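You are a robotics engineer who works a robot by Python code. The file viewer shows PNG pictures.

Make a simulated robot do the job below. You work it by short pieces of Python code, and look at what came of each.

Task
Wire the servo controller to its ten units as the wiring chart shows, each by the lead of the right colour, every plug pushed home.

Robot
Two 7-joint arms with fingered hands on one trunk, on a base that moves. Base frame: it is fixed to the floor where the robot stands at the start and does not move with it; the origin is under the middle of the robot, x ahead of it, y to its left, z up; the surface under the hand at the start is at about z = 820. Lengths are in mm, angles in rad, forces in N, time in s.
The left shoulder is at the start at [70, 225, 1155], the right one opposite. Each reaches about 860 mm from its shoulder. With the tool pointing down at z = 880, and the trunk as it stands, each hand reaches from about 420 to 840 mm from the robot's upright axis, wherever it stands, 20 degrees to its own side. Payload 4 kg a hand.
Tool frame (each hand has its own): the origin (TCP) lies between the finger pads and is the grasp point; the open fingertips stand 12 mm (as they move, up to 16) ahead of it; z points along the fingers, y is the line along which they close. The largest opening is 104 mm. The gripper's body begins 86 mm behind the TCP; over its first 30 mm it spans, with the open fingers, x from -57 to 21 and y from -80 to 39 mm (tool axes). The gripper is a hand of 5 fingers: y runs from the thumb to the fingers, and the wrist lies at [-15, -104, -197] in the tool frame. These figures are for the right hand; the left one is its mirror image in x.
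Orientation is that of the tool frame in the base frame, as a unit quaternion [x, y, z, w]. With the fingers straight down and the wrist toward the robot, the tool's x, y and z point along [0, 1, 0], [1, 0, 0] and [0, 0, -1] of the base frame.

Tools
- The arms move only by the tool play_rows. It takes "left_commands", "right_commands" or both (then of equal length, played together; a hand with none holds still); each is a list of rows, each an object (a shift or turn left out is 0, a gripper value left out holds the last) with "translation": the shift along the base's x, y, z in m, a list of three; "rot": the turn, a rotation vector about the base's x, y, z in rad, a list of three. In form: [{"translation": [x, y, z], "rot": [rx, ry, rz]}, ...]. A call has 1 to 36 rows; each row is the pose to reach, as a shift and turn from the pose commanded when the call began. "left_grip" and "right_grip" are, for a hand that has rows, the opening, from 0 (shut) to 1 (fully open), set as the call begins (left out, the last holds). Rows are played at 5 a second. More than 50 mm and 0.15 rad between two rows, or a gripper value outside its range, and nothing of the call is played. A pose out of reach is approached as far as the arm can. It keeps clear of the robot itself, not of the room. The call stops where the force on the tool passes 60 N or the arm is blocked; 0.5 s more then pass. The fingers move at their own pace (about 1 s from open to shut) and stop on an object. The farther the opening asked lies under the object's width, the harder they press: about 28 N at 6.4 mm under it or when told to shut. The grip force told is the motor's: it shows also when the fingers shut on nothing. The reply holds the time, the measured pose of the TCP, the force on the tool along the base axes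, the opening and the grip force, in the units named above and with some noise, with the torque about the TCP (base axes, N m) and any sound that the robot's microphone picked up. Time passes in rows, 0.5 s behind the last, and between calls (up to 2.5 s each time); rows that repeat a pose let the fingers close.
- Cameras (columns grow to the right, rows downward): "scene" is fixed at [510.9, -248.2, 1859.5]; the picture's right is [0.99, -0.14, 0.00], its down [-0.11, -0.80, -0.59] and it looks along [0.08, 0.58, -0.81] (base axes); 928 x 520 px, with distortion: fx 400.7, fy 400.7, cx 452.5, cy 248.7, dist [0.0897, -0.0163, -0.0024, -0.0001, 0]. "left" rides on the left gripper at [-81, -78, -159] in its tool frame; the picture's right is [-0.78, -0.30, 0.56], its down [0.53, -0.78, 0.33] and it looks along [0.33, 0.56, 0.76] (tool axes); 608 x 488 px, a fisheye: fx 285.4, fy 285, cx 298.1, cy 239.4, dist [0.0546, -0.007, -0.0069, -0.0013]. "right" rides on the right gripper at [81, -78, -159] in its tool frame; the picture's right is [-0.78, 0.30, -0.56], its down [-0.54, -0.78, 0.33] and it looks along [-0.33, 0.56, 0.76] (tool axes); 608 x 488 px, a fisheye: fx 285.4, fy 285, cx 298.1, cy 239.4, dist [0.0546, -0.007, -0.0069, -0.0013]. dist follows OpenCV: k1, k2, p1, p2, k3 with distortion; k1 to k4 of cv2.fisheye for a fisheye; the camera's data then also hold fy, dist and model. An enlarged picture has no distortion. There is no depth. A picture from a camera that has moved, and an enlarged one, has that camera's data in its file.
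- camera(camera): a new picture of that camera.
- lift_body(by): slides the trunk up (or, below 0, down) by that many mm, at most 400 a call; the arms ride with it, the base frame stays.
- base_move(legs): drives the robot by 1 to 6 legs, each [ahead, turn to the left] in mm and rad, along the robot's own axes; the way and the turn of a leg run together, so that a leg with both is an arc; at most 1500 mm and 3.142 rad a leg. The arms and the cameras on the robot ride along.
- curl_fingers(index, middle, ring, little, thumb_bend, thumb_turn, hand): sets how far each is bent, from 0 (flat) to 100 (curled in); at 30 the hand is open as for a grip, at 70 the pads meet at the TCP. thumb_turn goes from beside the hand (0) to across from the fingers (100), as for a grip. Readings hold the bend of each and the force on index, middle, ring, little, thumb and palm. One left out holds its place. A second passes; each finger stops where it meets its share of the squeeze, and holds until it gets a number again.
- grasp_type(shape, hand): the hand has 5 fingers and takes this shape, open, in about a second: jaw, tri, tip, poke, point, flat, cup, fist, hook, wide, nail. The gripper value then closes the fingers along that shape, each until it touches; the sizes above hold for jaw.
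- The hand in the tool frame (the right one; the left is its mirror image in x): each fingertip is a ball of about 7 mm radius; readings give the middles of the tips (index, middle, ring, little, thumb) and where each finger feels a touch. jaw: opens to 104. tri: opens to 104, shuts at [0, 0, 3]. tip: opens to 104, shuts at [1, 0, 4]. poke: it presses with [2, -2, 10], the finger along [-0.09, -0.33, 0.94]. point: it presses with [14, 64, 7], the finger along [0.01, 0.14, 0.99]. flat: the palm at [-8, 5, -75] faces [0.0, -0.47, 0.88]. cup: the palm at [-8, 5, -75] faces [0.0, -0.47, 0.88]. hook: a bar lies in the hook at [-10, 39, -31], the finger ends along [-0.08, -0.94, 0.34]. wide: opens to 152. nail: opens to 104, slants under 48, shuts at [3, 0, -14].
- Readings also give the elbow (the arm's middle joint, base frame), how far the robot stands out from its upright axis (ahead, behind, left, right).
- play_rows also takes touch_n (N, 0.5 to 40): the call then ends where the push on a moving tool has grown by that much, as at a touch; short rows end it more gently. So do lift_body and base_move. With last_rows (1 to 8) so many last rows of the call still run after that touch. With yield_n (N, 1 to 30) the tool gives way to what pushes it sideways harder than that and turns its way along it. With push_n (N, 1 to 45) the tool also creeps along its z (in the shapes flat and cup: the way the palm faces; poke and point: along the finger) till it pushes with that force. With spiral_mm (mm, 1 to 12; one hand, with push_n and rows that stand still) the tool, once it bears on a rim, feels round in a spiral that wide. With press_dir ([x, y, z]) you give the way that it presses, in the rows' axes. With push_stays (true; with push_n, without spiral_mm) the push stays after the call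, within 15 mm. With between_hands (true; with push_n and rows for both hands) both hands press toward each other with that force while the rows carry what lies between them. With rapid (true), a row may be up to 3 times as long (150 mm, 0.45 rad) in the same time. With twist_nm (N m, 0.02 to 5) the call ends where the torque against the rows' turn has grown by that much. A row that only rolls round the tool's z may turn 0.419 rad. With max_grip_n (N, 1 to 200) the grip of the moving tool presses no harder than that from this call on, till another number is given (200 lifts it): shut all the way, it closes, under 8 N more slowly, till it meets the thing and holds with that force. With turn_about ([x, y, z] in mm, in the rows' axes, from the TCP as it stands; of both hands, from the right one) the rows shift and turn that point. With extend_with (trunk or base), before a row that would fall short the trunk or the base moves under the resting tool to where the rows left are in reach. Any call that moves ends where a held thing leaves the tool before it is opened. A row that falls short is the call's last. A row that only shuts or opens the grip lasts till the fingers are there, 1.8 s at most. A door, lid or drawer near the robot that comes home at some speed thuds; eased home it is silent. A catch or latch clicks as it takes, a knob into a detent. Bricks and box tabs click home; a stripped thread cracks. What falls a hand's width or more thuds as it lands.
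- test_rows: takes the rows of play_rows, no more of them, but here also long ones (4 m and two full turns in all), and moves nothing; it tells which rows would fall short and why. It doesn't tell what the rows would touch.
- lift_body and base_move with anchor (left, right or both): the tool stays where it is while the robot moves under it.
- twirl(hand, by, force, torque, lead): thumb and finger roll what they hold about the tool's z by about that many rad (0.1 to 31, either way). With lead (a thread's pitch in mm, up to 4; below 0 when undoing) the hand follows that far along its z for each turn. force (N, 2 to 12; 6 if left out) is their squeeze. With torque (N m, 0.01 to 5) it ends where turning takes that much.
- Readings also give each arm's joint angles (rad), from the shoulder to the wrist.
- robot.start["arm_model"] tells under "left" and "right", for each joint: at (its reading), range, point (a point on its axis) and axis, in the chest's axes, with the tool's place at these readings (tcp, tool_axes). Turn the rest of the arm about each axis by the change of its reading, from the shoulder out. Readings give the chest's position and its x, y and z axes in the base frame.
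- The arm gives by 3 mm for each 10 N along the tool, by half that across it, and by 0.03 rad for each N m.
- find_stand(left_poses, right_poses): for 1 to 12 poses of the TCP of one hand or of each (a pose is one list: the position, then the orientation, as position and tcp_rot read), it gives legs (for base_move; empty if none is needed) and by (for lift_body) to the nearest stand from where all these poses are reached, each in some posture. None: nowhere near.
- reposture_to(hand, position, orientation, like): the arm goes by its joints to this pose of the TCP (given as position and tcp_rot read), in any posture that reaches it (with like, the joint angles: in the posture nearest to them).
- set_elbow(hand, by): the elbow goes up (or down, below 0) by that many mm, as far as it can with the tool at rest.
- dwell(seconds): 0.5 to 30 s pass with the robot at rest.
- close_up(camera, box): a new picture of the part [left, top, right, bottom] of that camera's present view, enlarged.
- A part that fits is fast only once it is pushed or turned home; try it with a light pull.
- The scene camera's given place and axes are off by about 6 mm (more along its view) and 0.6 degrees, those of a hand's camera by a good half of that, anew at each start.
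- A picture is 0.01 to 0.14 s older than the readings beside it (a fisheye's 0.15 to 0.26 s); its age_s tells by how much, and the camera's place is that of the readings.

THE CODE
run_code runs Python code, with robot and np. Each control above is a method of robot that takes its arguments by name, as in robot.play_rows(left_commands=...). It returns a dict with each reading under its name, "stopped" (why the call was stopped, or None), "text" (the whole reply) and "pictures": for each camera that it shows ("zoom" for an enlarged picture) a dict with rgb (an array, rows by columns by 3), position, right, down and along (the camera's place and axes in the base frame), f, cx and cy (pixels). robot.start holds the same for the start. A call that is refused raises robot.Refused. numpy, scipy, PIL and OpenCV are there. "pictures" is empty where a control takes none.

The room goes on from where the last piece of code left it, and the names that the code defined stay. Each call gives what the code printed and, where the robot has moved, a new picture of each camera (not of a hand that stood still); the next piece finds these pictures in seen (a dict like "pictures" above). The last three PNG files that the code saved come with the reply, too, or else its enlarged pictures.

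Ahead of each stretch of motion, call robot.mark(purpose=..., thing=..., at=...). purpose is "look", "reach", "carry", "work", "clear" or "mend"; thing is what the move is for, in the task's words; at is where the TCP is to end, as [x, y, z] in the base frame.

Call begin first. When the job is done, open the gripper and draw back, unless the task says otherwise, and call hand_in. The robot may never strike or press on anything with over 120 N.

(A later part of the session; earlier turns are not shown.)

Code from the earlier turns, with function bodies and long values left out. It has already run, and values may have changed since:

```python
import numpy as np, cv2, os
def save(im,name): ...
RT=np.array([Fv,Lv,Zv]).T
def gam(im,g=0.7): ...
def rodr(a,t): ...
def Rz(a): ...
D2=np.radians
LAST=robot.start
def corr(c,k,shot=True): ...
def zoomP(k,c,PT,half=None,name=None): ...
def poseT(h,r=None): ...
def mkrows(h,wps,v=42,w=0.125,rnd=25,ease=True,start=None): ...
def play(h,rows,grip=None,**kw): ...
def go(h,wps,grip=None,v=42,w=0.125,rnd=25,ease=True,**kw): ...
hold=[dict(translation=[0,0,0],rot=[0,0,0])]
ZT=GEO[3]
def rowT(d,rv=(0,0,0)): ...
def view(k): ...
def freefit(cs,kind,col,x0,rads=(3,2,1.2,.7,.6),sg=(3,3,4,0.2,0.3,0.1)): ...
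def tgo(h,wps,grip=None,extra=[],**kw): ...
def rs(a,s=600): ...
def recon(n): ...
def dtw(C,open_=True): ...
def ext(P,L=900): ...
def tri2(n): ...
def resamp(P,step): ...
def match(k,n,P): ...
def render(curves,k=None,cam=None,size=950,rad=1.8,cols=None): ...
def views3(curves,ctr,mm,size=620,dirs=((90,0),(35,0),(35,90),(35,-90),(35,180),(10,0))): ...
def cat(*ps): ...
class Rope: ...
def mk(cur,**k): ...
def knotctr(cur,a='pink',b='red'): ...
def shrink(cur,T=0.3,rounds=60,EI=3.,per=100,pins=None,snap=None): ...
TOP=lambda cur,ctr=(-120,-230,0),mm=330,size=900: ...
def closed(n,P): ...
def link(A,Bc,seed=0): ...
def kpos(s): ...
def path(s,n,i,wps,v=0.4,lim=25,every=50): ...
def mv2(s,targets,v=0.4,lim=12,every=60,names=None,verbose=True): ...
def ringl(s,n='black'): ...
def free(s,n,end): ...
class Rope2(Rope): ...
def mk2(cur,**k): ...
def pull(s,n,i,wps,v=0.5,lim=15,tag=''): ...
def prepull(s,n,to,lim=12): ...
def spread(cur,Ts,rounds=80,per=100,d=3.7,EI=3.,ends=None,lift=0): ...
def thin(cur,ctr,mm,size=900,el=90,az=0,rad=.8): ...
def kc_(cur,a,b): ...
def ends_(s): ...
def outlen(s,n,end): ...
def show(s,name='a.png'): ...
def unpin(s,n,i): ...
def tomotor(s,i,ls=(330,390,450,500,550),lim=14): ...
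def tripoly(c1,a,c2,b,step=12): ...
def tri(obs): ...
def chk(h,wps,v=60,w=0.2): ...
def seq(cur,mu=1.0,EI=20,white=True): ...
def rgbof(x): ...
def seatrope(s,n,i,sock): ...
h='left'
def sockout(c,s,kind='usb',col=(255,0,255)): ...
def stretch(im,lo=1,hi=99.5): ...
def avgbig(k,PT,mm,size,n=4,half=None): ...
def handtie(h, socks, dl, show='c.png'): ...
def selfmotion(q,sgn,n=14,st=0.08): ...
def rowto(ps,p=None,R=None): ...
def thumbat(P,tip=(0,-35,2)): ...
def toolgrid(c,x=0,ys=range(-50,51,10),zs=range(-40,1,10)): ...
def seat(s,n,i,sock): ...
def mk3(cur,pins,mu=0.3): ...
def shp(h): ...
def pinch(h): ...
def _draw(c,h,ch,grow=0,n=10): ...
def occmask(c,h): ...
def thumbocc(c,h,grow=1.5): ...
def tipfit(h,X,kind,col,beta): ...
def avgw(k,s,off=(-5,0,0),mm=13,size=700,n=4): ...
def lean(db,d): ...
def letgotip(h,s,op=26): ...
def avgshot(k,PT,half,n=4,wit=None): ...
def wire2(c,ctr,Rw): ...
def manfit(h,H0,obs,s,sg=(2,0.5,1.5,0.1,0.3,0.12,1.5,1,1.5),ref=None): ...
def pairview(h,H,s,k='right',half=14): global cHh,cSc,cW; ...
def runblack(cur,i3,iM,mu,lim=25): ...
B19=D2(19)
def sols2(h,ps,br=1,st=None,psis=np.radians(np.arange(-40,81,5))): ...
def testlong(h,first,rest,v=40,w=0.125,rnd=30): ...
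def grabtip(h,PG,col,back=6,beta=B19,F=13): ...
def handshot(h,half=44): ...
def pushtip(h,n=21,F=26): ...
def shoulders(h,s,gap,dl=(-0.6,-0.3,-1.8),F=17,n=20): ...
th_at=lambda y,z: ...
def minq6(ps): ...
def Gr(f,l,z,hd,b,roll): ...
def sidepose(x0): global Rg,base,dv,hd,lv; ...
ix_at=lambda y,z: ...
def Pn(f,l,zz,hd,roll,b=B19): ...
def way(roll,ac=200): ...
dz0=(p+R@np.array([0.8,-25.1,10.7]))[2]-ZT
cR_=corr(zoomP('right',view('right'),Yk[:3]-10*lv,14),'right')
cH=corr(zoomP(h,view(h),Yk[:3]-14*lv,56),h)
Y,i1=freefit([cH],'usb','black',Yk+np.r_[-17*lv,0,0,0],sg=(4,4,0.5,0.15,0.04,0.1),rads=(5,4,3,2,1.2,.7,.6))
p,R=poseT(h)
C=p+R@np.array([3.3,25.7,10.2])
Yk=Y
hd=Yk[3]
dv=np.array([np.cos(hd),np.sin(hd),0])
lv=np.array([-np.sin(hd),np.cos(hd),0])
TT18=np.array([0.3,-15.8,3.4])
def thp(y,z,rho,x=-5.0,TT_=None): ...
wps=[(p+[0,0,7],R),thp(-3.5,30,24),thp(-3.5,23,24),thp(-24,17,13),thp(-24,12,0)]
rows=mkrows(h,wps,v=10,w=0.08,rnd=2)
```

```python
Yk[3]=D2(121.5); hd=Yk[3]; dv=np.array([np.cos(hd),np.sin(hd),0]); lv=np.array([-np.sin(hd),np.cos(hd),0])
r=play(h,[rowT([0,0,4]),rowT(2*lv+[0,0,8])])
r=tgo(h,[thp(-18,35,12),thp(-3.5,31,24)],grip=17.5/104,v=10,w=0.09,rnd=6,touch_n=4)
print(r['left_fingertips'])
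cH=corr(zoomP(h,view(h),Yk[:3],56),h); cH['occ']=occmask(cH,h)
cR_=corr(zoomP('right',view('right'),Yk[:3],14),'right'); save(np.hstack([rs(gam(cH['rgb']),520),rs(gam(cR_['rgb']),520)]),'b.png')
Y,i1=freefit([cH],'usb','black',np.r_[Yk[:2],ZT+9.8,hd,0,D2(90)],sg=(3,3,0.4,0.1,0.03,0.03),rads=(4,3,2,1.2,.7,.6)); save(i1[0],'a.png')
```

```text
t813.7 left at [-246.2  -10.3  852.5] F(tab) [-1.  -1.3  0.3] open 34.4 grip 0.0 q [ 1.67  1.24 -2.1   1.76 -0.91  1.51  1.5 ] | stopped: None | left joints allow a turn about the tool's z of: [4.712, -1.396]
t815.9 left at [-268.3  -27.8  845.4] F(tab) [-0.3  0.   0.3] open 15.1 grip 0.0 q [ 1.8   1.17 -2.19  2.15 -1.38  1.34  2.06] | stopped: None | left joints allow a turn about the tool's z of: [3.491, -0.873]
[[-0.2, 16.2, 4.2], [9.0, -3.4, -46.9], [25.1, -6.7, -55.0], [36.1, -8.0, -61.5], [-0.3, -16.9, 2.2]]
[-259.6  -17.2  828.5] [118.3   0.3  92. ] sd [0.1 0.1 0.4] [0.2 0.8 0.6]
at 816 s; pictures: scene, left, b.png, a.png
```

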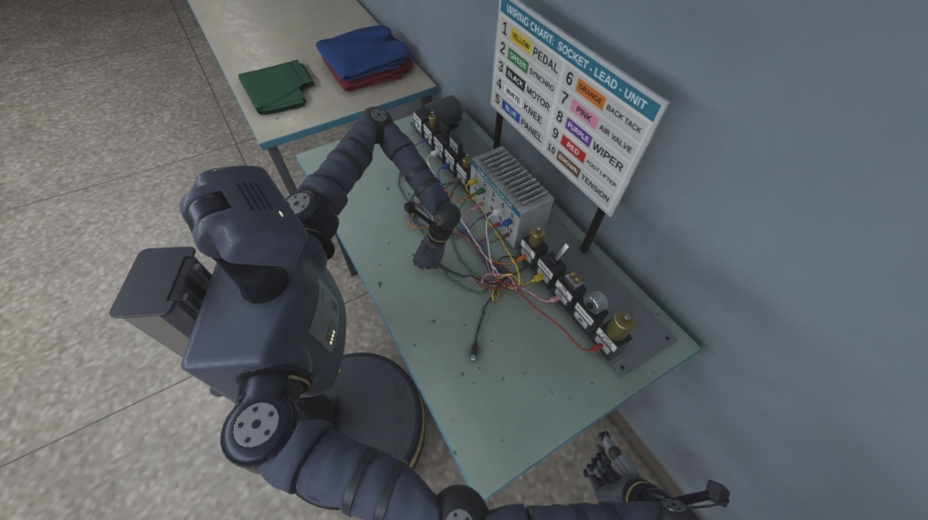

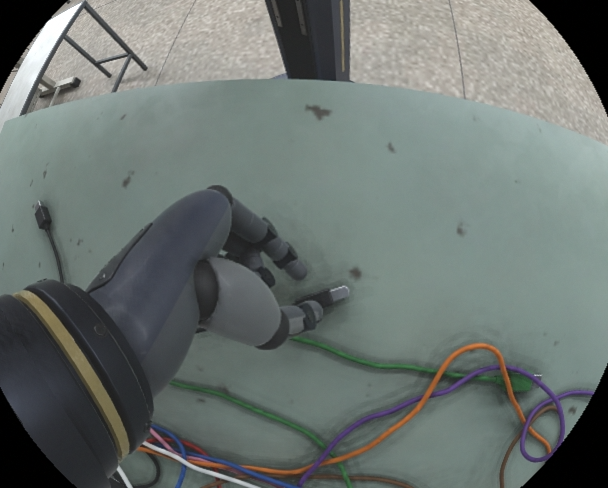

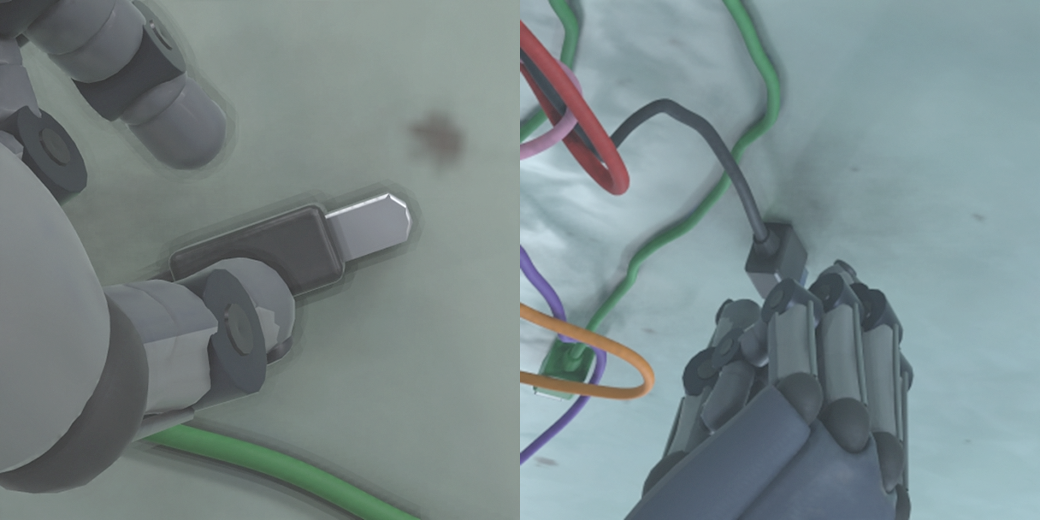

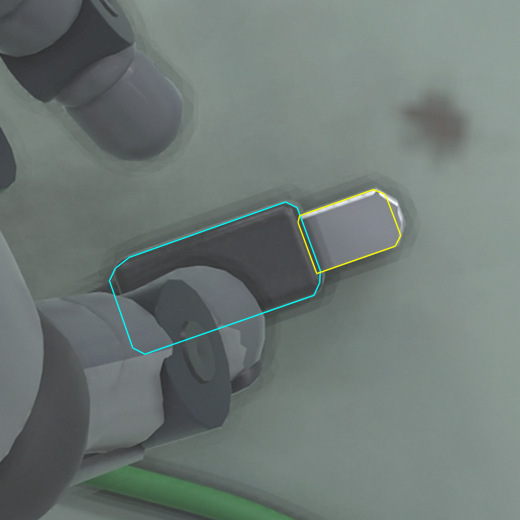

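```python
Yk=Y.copy(); hd=Yk[3]; dv=np.array([np.cos(hd),np.sin(hd),0]); lv=np.array([-np.sin(hd),np.cos(hd),0])
TT18=np.array([0,-16.4,2.8])
r=tgo(h,[thp(-3.2,28,22),thp(-3.2,21,22)],v=2.5,w=0.04,rnd=1,ease=False,touch_n=1.8)
p,R=poseT(h); tp=np.array(r['left_fingertips']); 
for t in tp[[0,4]]: C=p+R@t; print('y %.1f x %.1f z %.1f'%((C-Yk[:3])@lv,(C-Yk[:3])@dv,C[2]-ZT))
print(r['left_finger forces'],r['left_touch'])
cH=corr(zoomP(h,view(h),Yk[:3],56),h)
cR_=corr(zoomP('right',view('right'),Yk[:3],14),'right'); save(np.hstack([rs(gam(cH['rgb']),520),rs(gam(cR_['rgb']),520)]),'b.png')
```

```text
t817.5 left at [-268.7  -29.4  840.5] F(tab) [0.2 0.1 0. ] open 17.5 grip 0.2 q [ 1.78  1.15 -2.19  2.13 -1.37  1.34  2.  ] | stopped: stopped in row 5 (left hand): the force on the tool changed by as much as was asked; the commanded pose now lies on the row's line, as far along as the tool got | left_touch: [-, -, -, -, [1.4, -15.3, 9.9]] ; left joints allow a turn about the tool's z of: [3.316, -0.873] ; stopped in row 5 (left hand): the force on the tool changed by as much as was asked; the commanded pose now lies on the row's line, as far along as the tool got
y 27.3 x -4.9 z 12.1
y -2.6 x -5.5 z 26.5
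[0.0, 0.0, 0.0, 0.1, 0.8, 0.0] [None, None, None, None, [1.4, -15.3, 9.9]]
at 817 s; pictures: scene, left, b.png
```

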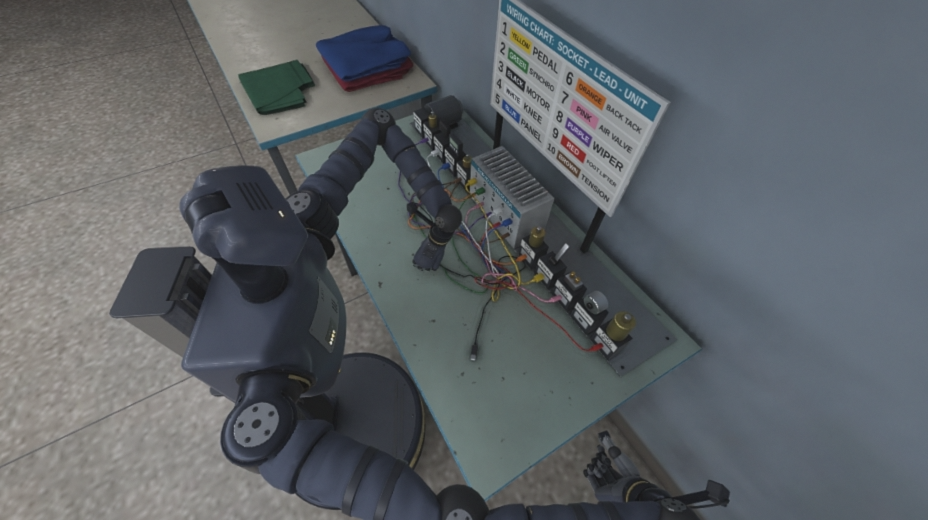

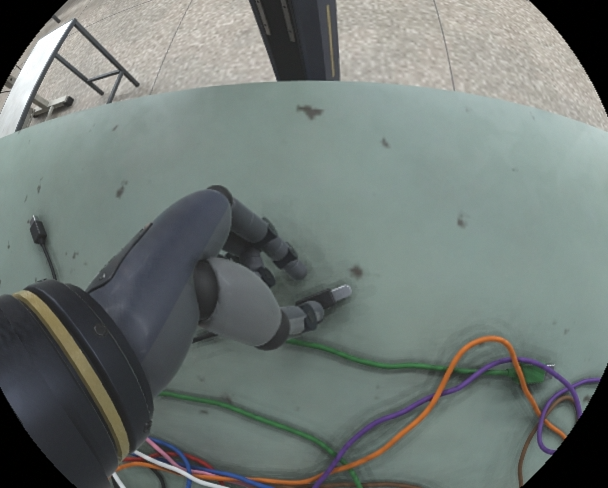

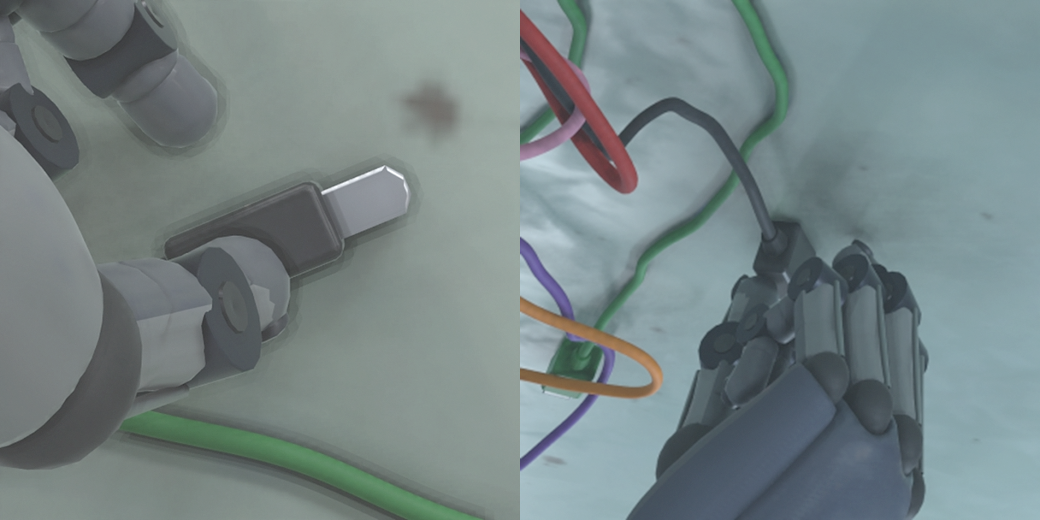

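```python
p0,R0=poseT(h); Cth=p0+R0@TT18
def arc(dy,dz,rho):
    Rq=rodr(dv,D2(22-rho))@R0; return Cth-dy*lv+[0,0,dz]-Rq@TT18,Rq
pts=[(0.5,-0.7,22),(2.5,-0.6,22),(4.8,-0.5,22),(7,-0.7,21.5),(9.2,-1.1,21),(11.5,-1.7,20),(13.7,-2.4,18.5),(16,-3.4,16.5),(18.1,-4.7,14),(19.6,-5.8,12)]
r=play(h,[rowto(arc(*a)) for a in pts],touch_n=8)
print(r['left_finger forces'],r['left_touch'])
cH=corr(zoomP(h,view(h),Yk[:3]-10*lv,56),h)
cR_=corr(zoomP('right',view('right'),Yk[:3]-10*lv,12),'right'); save(np.hstack([rs(gam(cH['rgb']),520),rs(gam(cR_['rgb']),520)]),'b.png')
```

```text
t820.0 left at [-252.5  -20.5  836. ] F(tab) [-1.1 -0.2 -0.1] open 17.1 grip 0.0 q [ 1.74  1.19 -2.15  1.96 -1.19  1.38  1.74] | stopped: None | left joints allow a turn about the tool's z of: [3.316, -1.047]
Traceback (most recent call last):
  File "code361", line 6, in <module>
    print(r['left_finger forces'],r['left_touch'])
                                  ~^^^^^^^^^^^^^^
KeyError: 'left_touch'
at 820 s; pictures: scene, left
```

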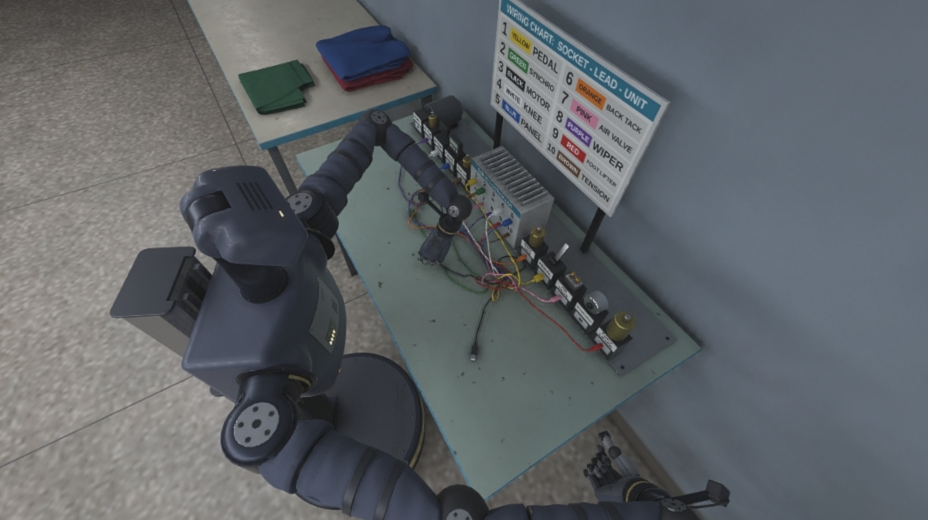

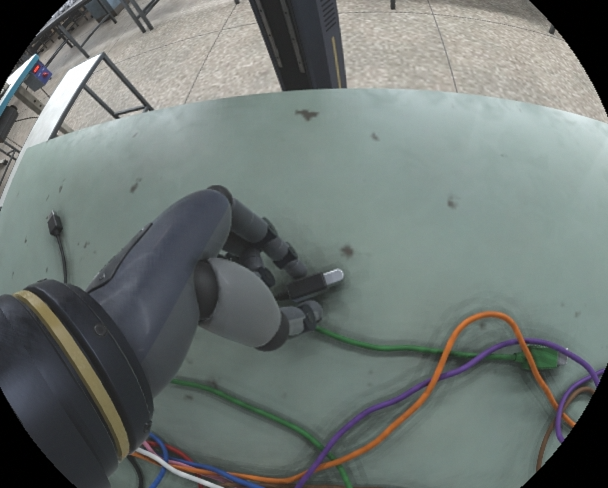

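```python
cH=corr(zoomP(h,view(h),Yk[:3]-10*lv,56),h); cH['occ']=occmask(cH,h)
cR_=corr(zoomP('right',view('right'),Yk[:3]-10*lv,12),'right'); save(np.hstack([rs(gam(cH['rgb']),520),rs(gam(cR_['rgb']),520)]),'b.png')
Y,i1=freefit([cH],'usb','black',Yk,sg=(3,3,0.4,0.1,0.03,0.2),rads=(4,3,2,1.2,.7,.6)); save(i1[0],'a.png')
p,R=poseT(h); tp=np.array(LAST['left_fingertips'])
for t in tp[[0,4]]: C=p+R@t; print('y %.1f x %.1f z %.1f'%((C-Yk[:3])@lv,(C-Yk[:3])@dv,C[2]-ZT))
```

```text
[-256.7  -16.6  828.3] [114.5   0.5 102. ] sd [0.1 0.1 0.4] [0.2 0.7 0.7]
y 10.3 x -4.4 z 11.0
y -21.7 x -4.9 z 19.9
at 820 s; pictures: b.png, a.png
```

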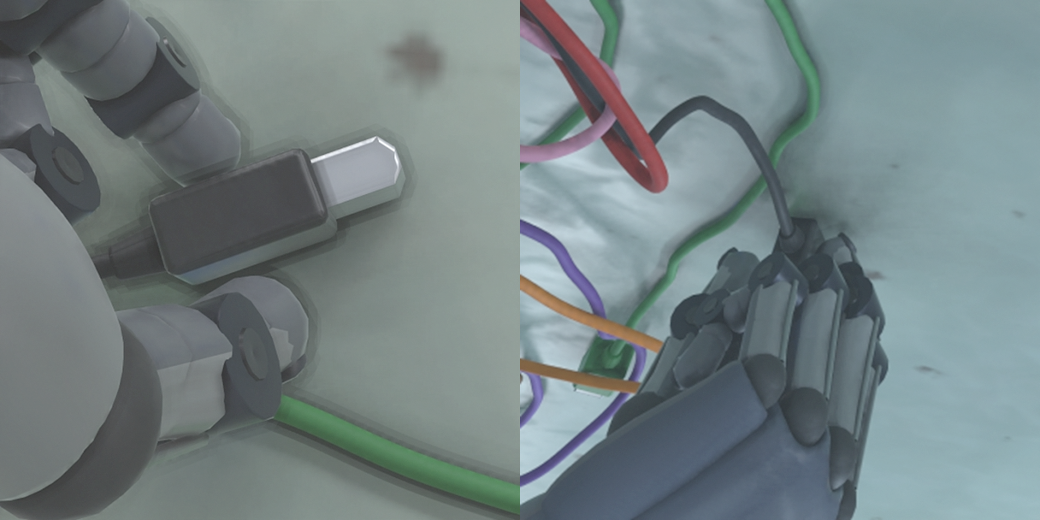

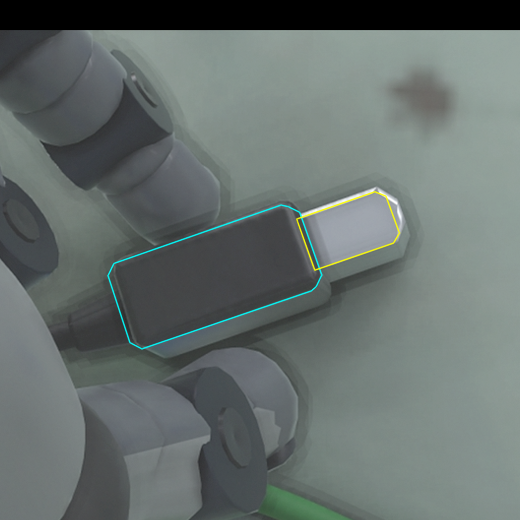

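```python
Yk=np.r_[-256.2,-16.4,ZT+9.8,D2(116),0,D2(90)]; hd=Yk[3]; dv=np.array([np.cos(hd),np.sin(hd),0]); lv=np.array([-np.sin(hd),np.cos(hd),0])
TT18=np.array([0,-15.2,2.8])
r=tgo(h,[thp(-14,28.5,19,x=-4.5),thp(-1.5,30,23,x=-4.5)],grip=14/104,v=7,w=0.08,rnd=5,touch_n=4)
print(r['left_fingertips'])
cH=corr(zoomP(h,view(h),Yk[:3],56),h); cH['occ']=occmask(cH,h)
Y,i1=freefit([cH],'usb','black',Yk,sg=(3,3,0.4,0.1,0.03,0.03),rads=(4,3,2,1.2,.7,.6)); save(i1[0],'a.png')
```

```text
t821.6 left at [-265.2  -26.7  845.8] F(tab) [-0.   0.2 -0.6] open 14.6 grip 0.1 q [ 1.78  1.16 -2.17  2.14 -1.38  1.37  1.97] | stopped: None | left joints allow a turn about the tool's z of: [3.316, -0.873]
[[-1.2, 14.1, 3.5], [8.8, -4.1, -47.8], [25.1, -6.7, -55.0], [36.1, -8.0, -61.5], [0.0, -16.3, 3.5]]
[-253.2  -14.5  828.5] [114.    1.4  92.6] sd [0.1 0.1 0.4] [0.4 1.2 0.7]
at 822 s; pictures: scene, left, a.png
```

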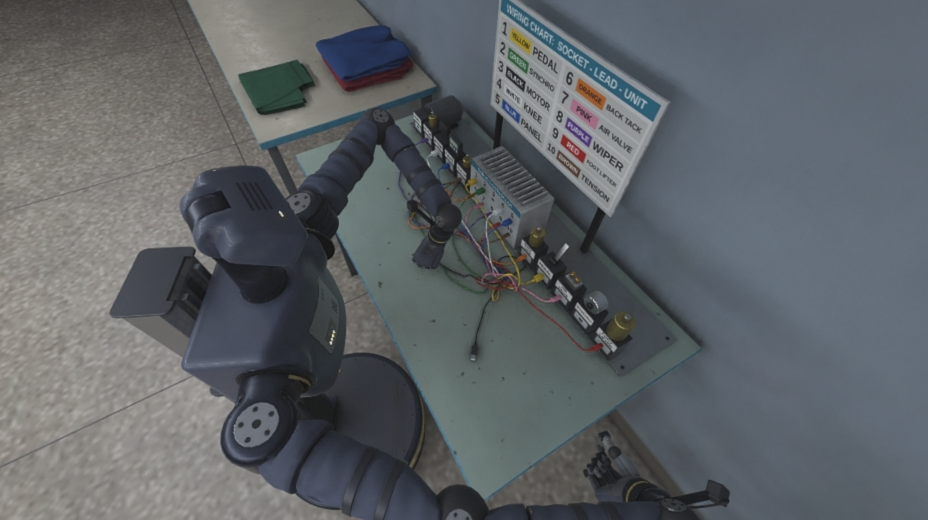

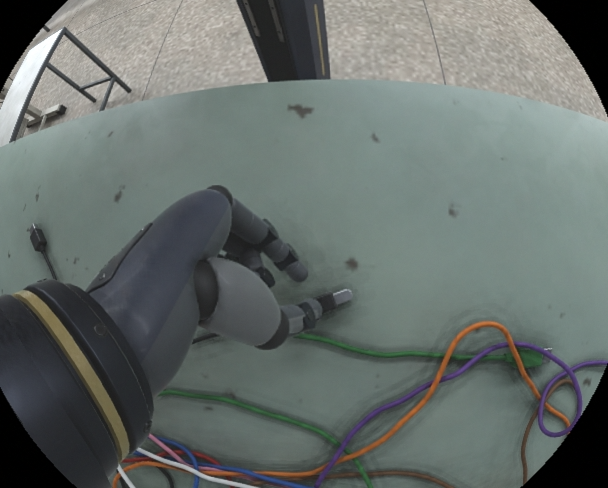

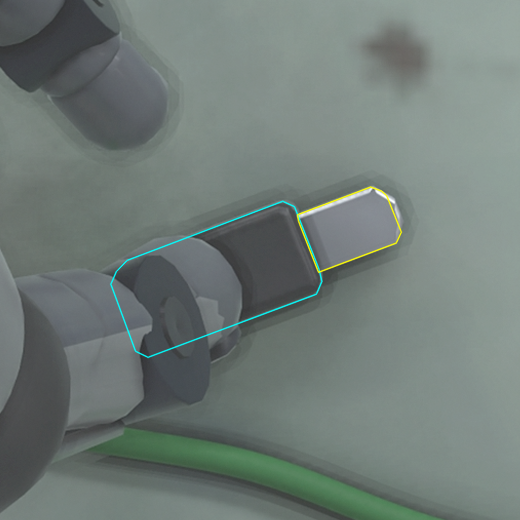

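```python
Yk=Y.copy(); hd=Yk[3]; dv=np.array([np.cos(hd),np.sin(hd),0]); lv=np.array([-np.sin(hd),np.cos(hd),0]); TT18=np.array([0,-15.6,3.0])
r=tgo(h,[thp(-1.8,28.3,23,x=-4),thp(-1.8,22,23,x=-4)],v=2.2,w=0.04,rnd=1,ease=False,touch_n=3)
def tips():
    p,R=poseT(h); tp=np.array(LAST['left_fingertips'])
    print(' | '.join('y %.1f x %.1f z %.1f'%((p+R@t-Yk[:3])@lv,(p+R@t-Yk[:3])@dv,(p+R@t)[2]-ZT) for t in tp[[0,4]]),LAST['left_finger forces'],LAST.get('left_touch'))
tips()
p0,R0=poseT(h); Cth=p0+R0@TT18
def arc(dy,dz,drho):
    Rq=rodr(dv,D2(drho))@R0; return Cth-dy*lv+[0,0,dz]-Rq@TT18,Rq
pts=[(0,-0.6,0),(0.3,-0.9,0),(1.8,-0.9,0),(3.4,-0.8,0),(5,-0.8,0),(6.6,-0.9,0.3),(8.2,-1.1,0.7),(9.8,-1.5,1.2),(11.4,-1.9,2),(11.4,-1.9,2)]
r=play(h,[rowto(arc(*a)) for a in pts],push_n=4,press_dir=[0,0,-1]); tips()
cH=corr(zoomP(h,view(h),Yk[:3]-8*lv,50),h)
cR_=corr(zoomP('right',view('right'),Yk[:3]-8*lv,12),'right'); save(np.hstack([rs(gam(cH['rgb']),520),rs(gam(cR_['rgb']),520)]),'b.png')
```

```text
t823.0 left at [-264.3  -25.3  841.8] F(tab) [-0.1  0.3  2.4] open 12.1 grip 0.0 q [ 1.78  1.16 -2.17  2.14 -1.39  1.38  1.95] | stopped: stopped in row 4 (left hand): the force on the tool changed by as much as was asked; the commanded pose now lies on the row's line, as far along as the tool got | left_touch: [-, -, -, -, [5.9, -17.0, 12.4]] ; left joints allow a turn about the tool's z of: [3.142, -1.047] ; stopped in row 4 (left hand): the force on the tool changed by as much as was asked; the commanded pose now lies on the row's line, as far along as the tool got
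y 26.3 x -3.1 z 15.0 | y -0.2 x -4.3 z 25.8 [0.0, 0.0, 0.0, 0.1, 3.2, 0.1] [None, None, None, None, [5.9, -17.0, 12.4]]
t825.5 left at [-254.   -20.6  840.6] F(tab) [ 1.  -0.4  2. ] open 13.1 grip 0.0 q [ 1.77  1.17 -2.16  2.09 -1.35  1.39  1.87] | stopped: None | left_touch: [-, -, -, -, [0.8, -10.1, 6.8]] ; left joints allow a turn about the tool's z of: [3.316, -1.047]
y 15.3 x -3.0 z 14.2 | y -11.6 x -4.3 z 24.1 [0.0, 0.1, 0.0, 0.0, 1.9, 0.0] [None, None, None, None, [0.8, -10.1, 6.8]]
at 826 s; pictures: scene, left, b.png
```

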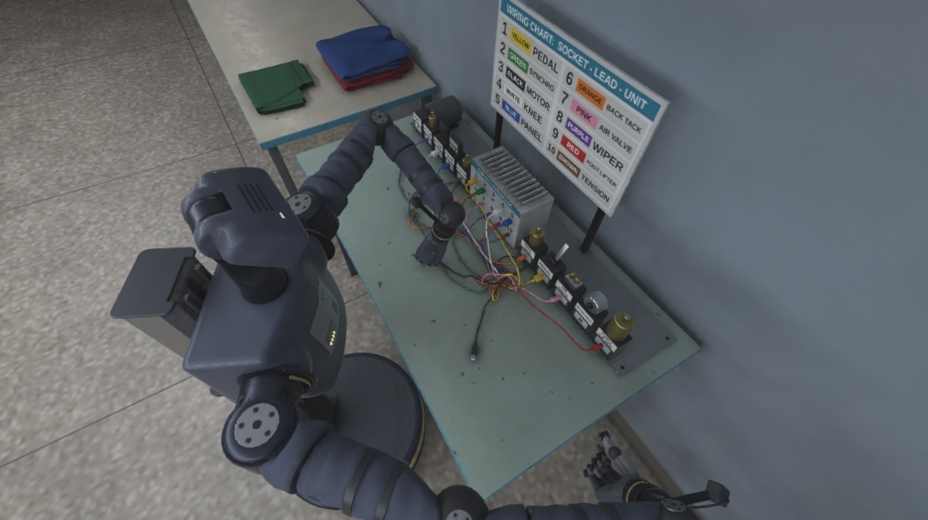

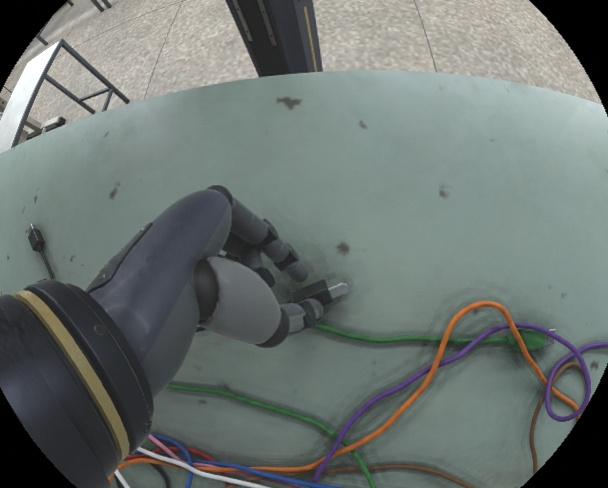

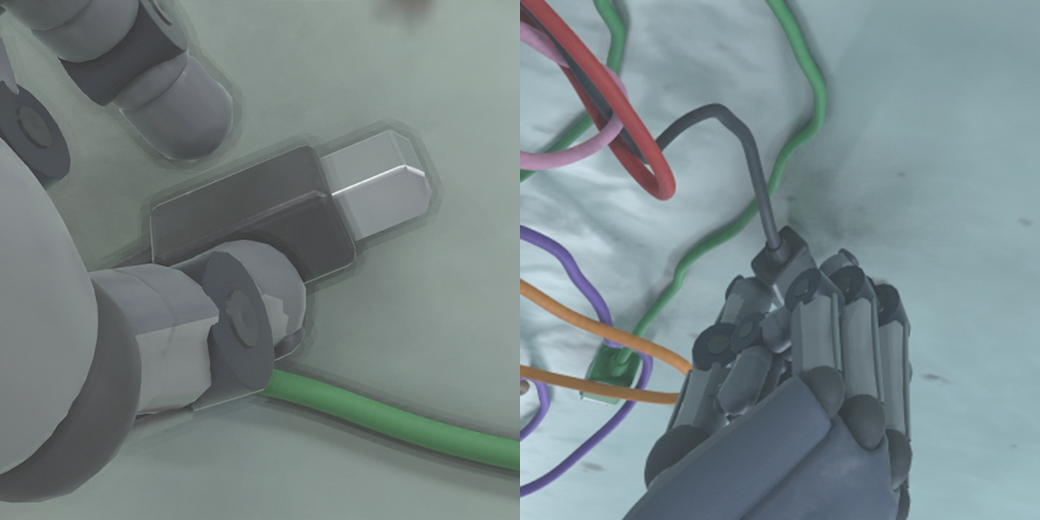

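```python
cH['occ']=occmask(cH,h)
Y,i1=freefit([cH],'usb','black',np.r_[Yk[:2]-5*lv[:2],ZT+11.6,hd,0,D2(120)],sg=(3,3,0.5,0.1,0.05,0.2),rads=(4,3,2,1.2,.7,.6)); save(i1[0],'a.png')
th=Y[5]-np.pi/2; yc=(Y[:3]-Yk[:3])@lv; Py=yc-(6*np.cos(th)-8.45*np.sin(th)); Pz=Y[2]-ZT-(6*np.sin(th)+8.45*np.cos(th)); print('theta',np.degrees(th),'centre y',yc,'P',Py,Pz)
p,R=poseT(h); C=p+R@TT18; cy,cz=-((C-Yk[:3])@lv-Py),C[2]-ZT-Pz; print('thumb rel P',cy,cz,'local',cy*np.cos(th)-cz*np.sin(th),cy*np.sin(th)+cz*np.cos(th))
```

```text
[-248.4  -11.8  830.2] [114.3   1.9 122.9] sd [0.1 0.1 0.5] [0.3 1.  0.9]
theta 32.898613492806234 centre y -5.487195722625155 P -5.935341361256951 1.2659927201142924
thumb rel P 7.1142406512283 24.176925595669964 local -7.158445747792211 24.163873981174177
at 826 s; pictures: a.png
```

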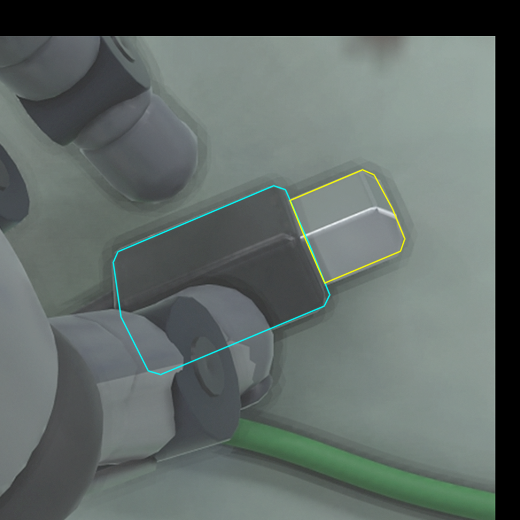

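```python
r=play(h,[rowT([0,0,-1.3]),rowT([0,0,-1.5])]); tips()
TT18=np.array([0,-17.2,3.0]); Pw=np.r_[Yk[:2],ZT+1.3]-5.9*lv-4.3*dv
def arc2(y,z,rho):
    Rq=Gr(0,0,0,np.degrees(hd),B19,-rho)[1]; return Pw-y*lv+[0,0,z]-Rq@TT18,Rq
pc,Rc=poseT(h); print('thumb nominal now',((pc+Rc@TT18)-Pw)@lv,((pc+Rc@TT18)-Pw)[2])
off=np.array([0,0,0.0])
pts=[(9.3,23.6,21),(10.6,23.1,21),(12,22.6,21),(13.5,21.9,20),(15.1,21.0,19),(16.5,20.1,17.5),(17.8,19.2,16),(19,18.2,14),(20,17.2,12.5),(20.8,16.4,11),(20.8,16.4,11)]
rows=[rowto(arc2(y,z,a)) for y,z,a in pts]; print(np.round([RT.T@np.array(x['translation'])*1000 for x in rows[:2]],1))
r=play(h,rows,grip=17.5/104,push_n=4,press_dir=[0,0,-1]); tips()
cH=corr(zoomP(h,view(h),Yk[:3]-12*lv,50),h)
cR_=corr(zoomP('right',view('right'),Yk[:3]-12*lv,12),'right'); save(np.hstack([rs(gam(cH['rgb']),520),rs(gam(cR_['rgb']),520)]),'b.png')
```

```text
t826.1 left at [-254.1  -20.2  839.6] F(tab) [0.9 0.7 3.8] open 13.6 grip 0.0 q [ 1.77  1.17 -2.16  2.09 -1.35  1.39  1.87] | stopped: None | left_touch: [-, -, -, -, [0.7, -10.7, 8.1]] ; left joints allow a turn about the tool's z of: [3.316, -1.047]
y 15.3 x -2.6 z 13.2 | y -12.2 x -3.1 z 23.7 [0.0, 0.0, 0.0, 0.0, 3.8, 0.0] [None, None, None, None, [0.7, -10.7, 8.1]]
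thumb nominal now -8.003364854064806 23.241122381555556
[[ 1.3  0.2  0.4]
 [ 2.5  0.7 -0.1]]
t828.6 left at [-242.6  -17.   836.8] F(tab) [-0.8 -2.   3.3] open 17.5 grip 0.1 q [ 1.72  1.17 -2.13  1.92 -1.18  1.43  1.64] | stopped: None | left_touch: [[5.0, 16.6, 11.3], -, -, -, -] ; left joints allow a turn about the tool's z of: [3.316, -1.222]
y 5.7 x -5.7 z 11.4 | y -26.1 x -5.8 z 18.6 [2.7, 0.1, 0.0, 0.1, 0.1, 0.0] [[5.0, 16.6, 11.3], None, None, None, None]
at 829 s; pictures: scene, left, b.png
```

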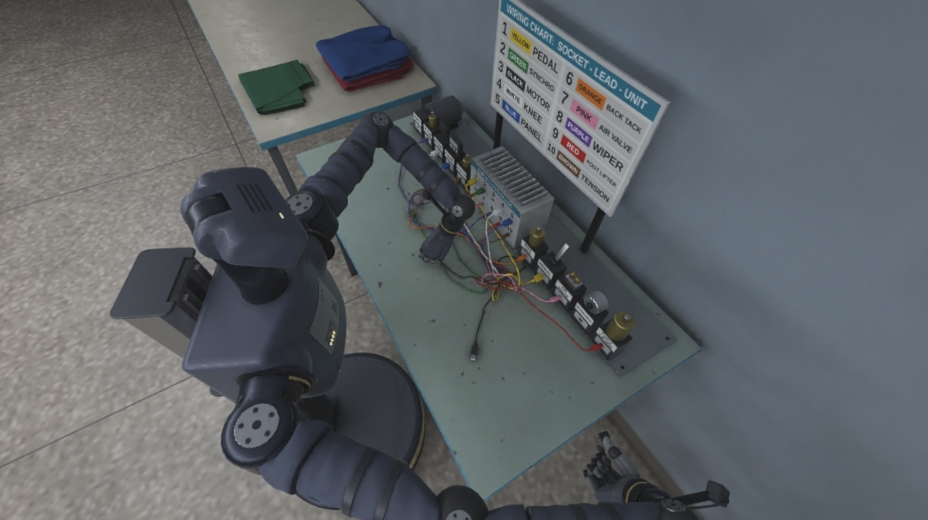

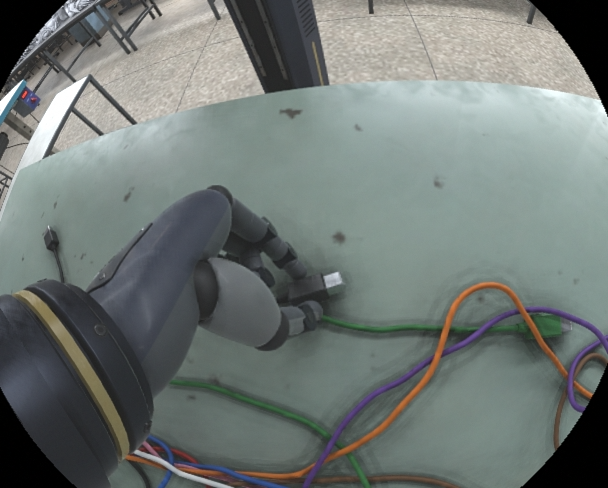

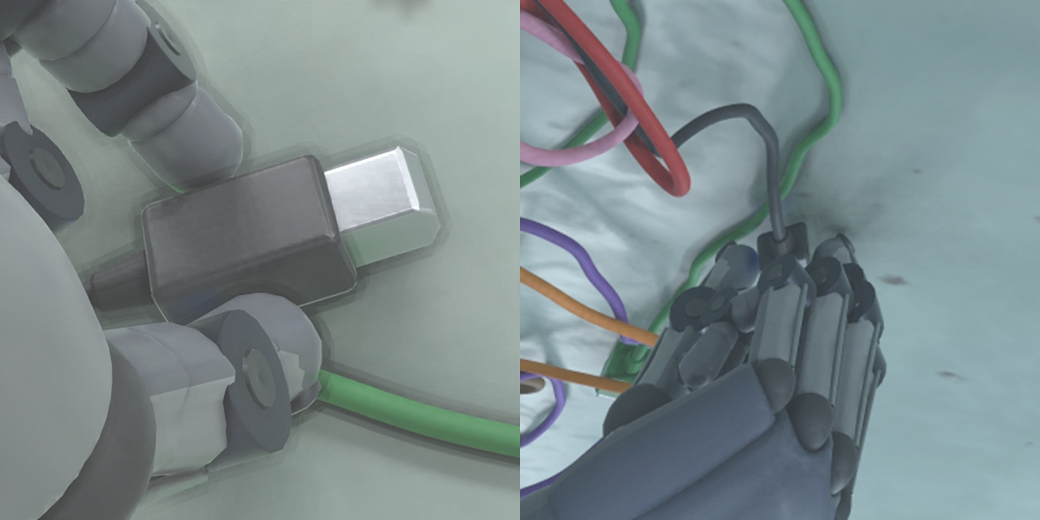

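```python
cH['occ']=occmask(cH,h); ims=[]
for t0 in (50,60,70):
    Y,i1=freefit([cH],'usb','black',np.r_[Yk[:2]-10*lv[:2],ZT+11.0,hd-0.05,0,D2(90+t0)],sg=(3,3,0.5,0.15,0.08,0.2),rads=(4,3,2,1.2,.7,.6)); ims.append(i1[0])
    th=Y[5]-np.pi/2; yc=(Y[:3]-Yk[:3])@lv; Py=yc-(6*np.cos(th)-8.45*np.sin(th)); Pz=Y[2]-ZT-(6*np.sin(th)+8.45*np.cos(th)); print('theta',np.degrees(th),'centre y',yc,'P',Py,Pz)
    p,R=poseT(h); Rp=Rz(Y[3])@rodr([0,1,0],Y[4])@rodr([1,0,0],Y[5]-np.pi)
    print('index',(Rp.T@(p+R@np.array([-0.3,15.8,4.0])-Y[:3])).round(1),'thumb',(Rp.T@(p+R@np.array([0,-16.6,3.0])-Y[:3])).round(1))
save(np.hstack(ims),'a.png')
```

```text
[-243.5  -11.7  829.6] [105.6   5.3 151. ] sd [0.1 0.1 0.5] [0.4 1.2 2.7]
theta 60.96246911345773 centre y -10.060634754916014 P -5.585077818409353 1.600330682407293
index [-5.  13.4  7.1] thumb [ -1.8 -17.6  -1.8]
[-242.7  -10.9  829.4] [107.3  -0.7 157.7] sd [0.2 0.1 0.5] [0.6 1.6 3.7]
theta 67.72816189865539 centre y -11.105688626261603 P -5.560099584943827 2.0833900357814503
index [-5.1 15.   6.5] thumb [ -2.  -16.8   1. ]
[-242.6  -10.6  829.5] [106.6  -4.7 173. ] sd [0.1 0.2 0.5] [0.5 1.5 2.4]
theta 83.02508547737123 centre y -11.308423459215959 P -3.6495670383855447 3.962753479846797
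index [-5.6 16.2  2.6] thumb [ -1.7 -15.8   5.4]
at 829 s; pictures: a.png
```

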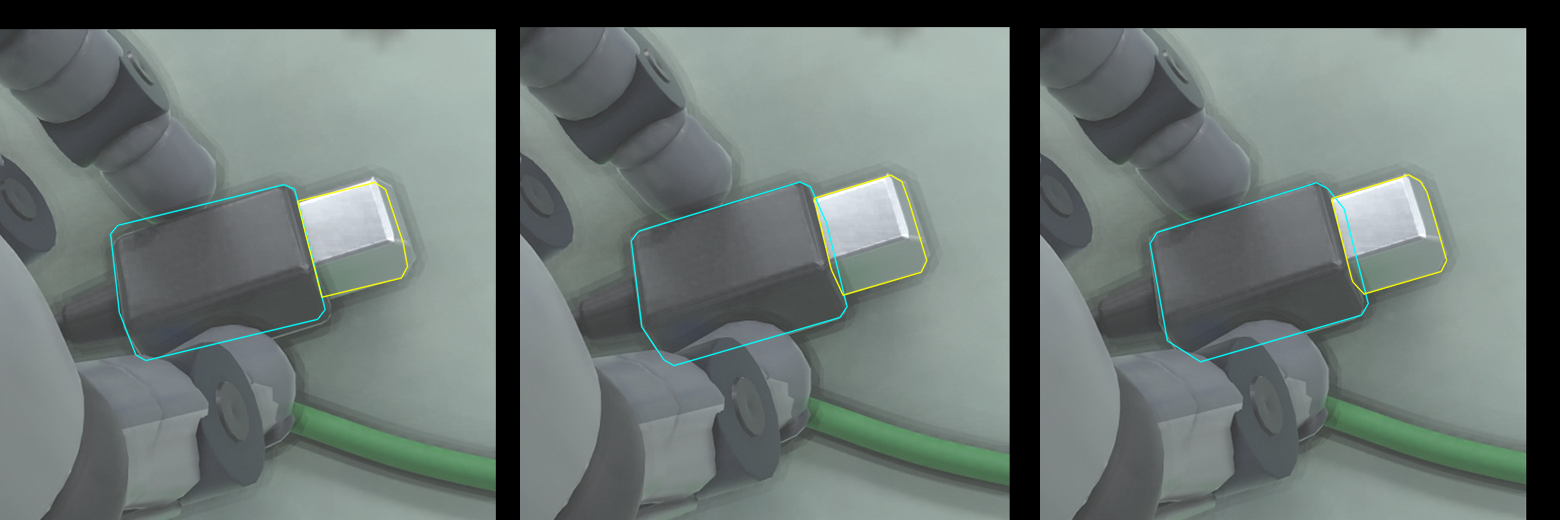

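```python
r=play(h,hold*5,grip=0.0,max_grip_n=4); tips(); print(r['left_fingertips'])
cH=corr(zoomP(h,view(h),Yk[:3]-12*lv,50),h)
cR_=corr(zoomP('right',view('right'),Yk[:3]-12*lv,12),'right'); save(np.hstack([rs(gam(cH['rgb']),520),rs(gam(cR_['rgb']),520)]),'b.png')
```

```text
t830.1 left at [-242.7  -16.6  833.9] F(tab) [ 1.3 -0.5  1.2] open 12.2 grip 2.5 q [ 1.72  1.18 -2.13  1.92 -1.18  1.43  1.64] | stopped: None | left_mean force: [-0.18, -0.59, 2.42] ; left_touch: [[0.8, 9.9, 6.0], -, -, -, [-0.3, -8.7, 3.4]] ; right_mean force: [-0.09, 0.14, -0.05] ; left joints allow a turn about the tool's z of: [3.316, -1.222]
y 3.3 x -3.3 z 9.6 | y -23.8 x -4.9 z 14.9 [5.5, 0.0, 0.1, 0.0, 3.6, 0.0] [[0.8, 9.9, 6.0], None, None, None, [-0.3, -8.7, 3.4]]
[[-1.6, 12.9, 4.1], [7.9, -4.3, -53.3], [25.6, -5.8, -61.3], [35.7, -7.3, -67.3], [-0.3, -14.7, 3.5]]
at 830 s; pictures: scene, left, b.png
```

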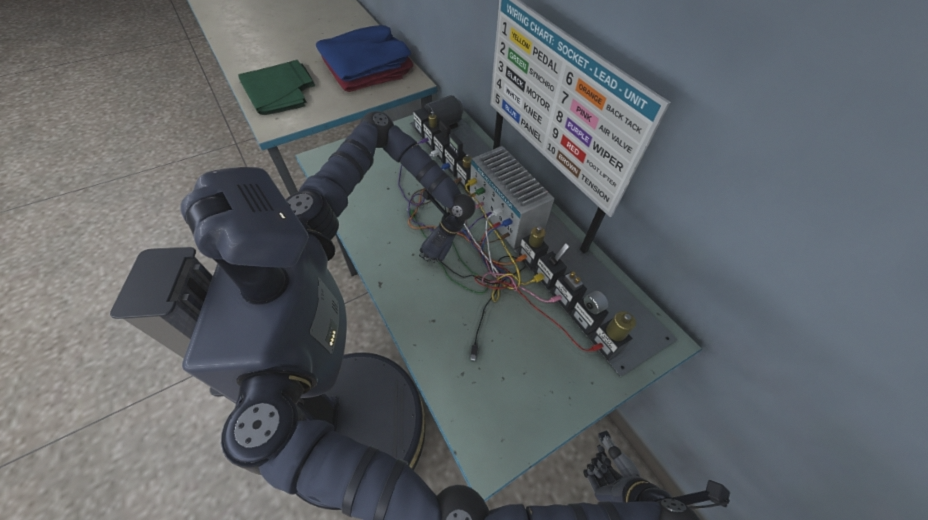

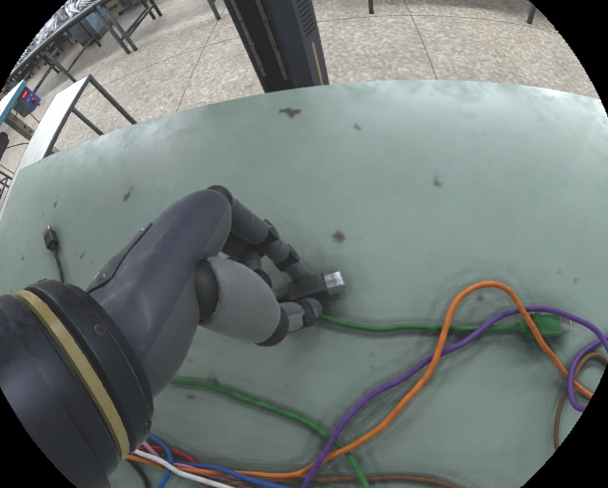

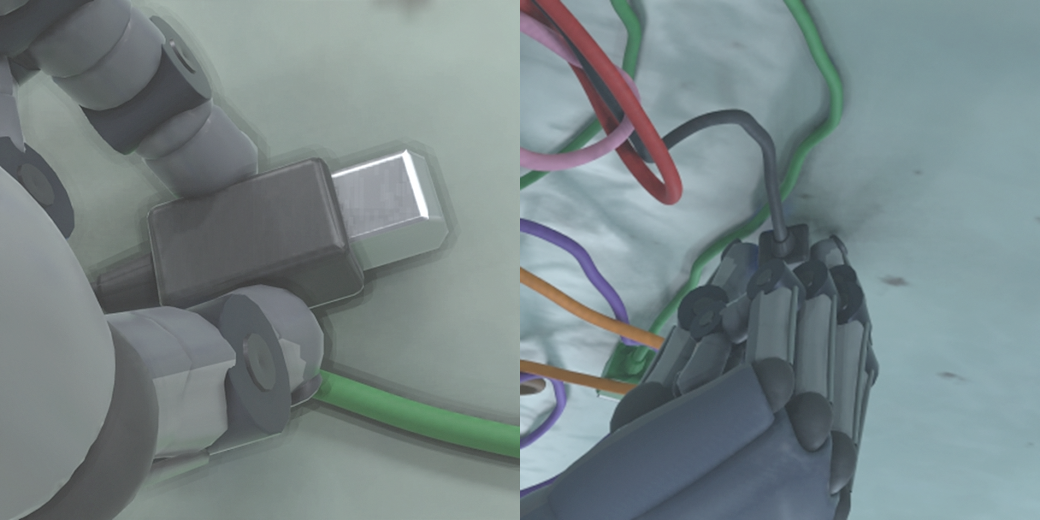

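```python
p0,R0=poseT(h); Cp=p0+R0@np.array([-0.5,-0.5,3.8])
def mv(dy,dz,drho,dx=0):
    Rq=rodr(dv,D2(drho))@R0; return Cp+dy*lv+dx*dv+[0,0,dz]-Rq@np.array([-0.5,-0.5,3.8]),Rq
rows=[rowto(mv(*a)) for a in [(1,2.5,1),(5,3.5,4),(10,3.5,8),(14,2.5,11),(15,1,12),(15,-0.5,12)]]
r=play(h,rows); tips()
r=play(h,[rowT([0,0,-1]),rowT([0,0,-2]),rowT([0,0,-2.5])]+[rowT([0,0,-2.5])]*4,push_n=8,press_dir=[0,0,-1]); tips(); print(r['left_fingertips'])
cH=handshot(h,46); cH['occ']=occmask(cH,h)
cR_=corr(zoomP('right',view('right'),poseT(h)[0],12),'right'); save(np.hstack([rs(gam(cH['rgb']),520),rs(gam(cR_['rgb']),520)]),'b.png')
```

```text
t831.6 left at [-253.4  -20.5  833.3] F(tab) [ 0.8  0.  -0.1] open 12.6 grip 3.5 q [ 1.65  1.16 -2.11  1.82 -1.    1.49  1.47] | stopped: None | left_touch: [[-1.2, 8.4, 2.6], -, -, -, [0.4, -8.5, 3.1]] ; left joints allow a turn about the tool's z of: [3.491, -1.396]
y 15.6 x -2.6 z 11.6 | y -12.0 x -4.1 z 11.2 [3.4, 0.0, 0.0, 0.0, 3.3, 0.1] [[-1.2, 8.4, 2.6], None, None, None, [0.4, -8.5, 3.1]]
t833.2 left at [-252.9  -22.2  832. ] F(tab) [2.8 1.  6.8] open 13.0 grip 4.2 q [ 1.65  1.15 -2.11  1.81 -1.    1.48  1.47] | stopped: None | left_mean force: [1.58, 0.63, 8.19] ; left_touch: [[-0.7, 8.4, 2.5], -, -, -, [2.1, -12.7, 8.2]] ; right_mean force: [-0.22, -0.14, 0.02] ; left joints allow a turn about the tool's z of: [3.491, -1.396]
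y 15.8 x -4.3 z 10.2 | y -10.4 x -5.5 z 10.6 [4.4, 0.1, 0.0, 0.0, 11.0, 0.1] [[-0.7, 8.4, 2.5], None, None, None, [2.1, -12.7, 8.2]]
[[-1.6, 12.9, 4.1], [7.6, -4.3, -53.3], [25.0, -6.8, -62.1], [37.0, -7.1, -68.0], [-0.8, -13.3, 3.1]]
at 833 s; pictures: scene, left, b.png
```

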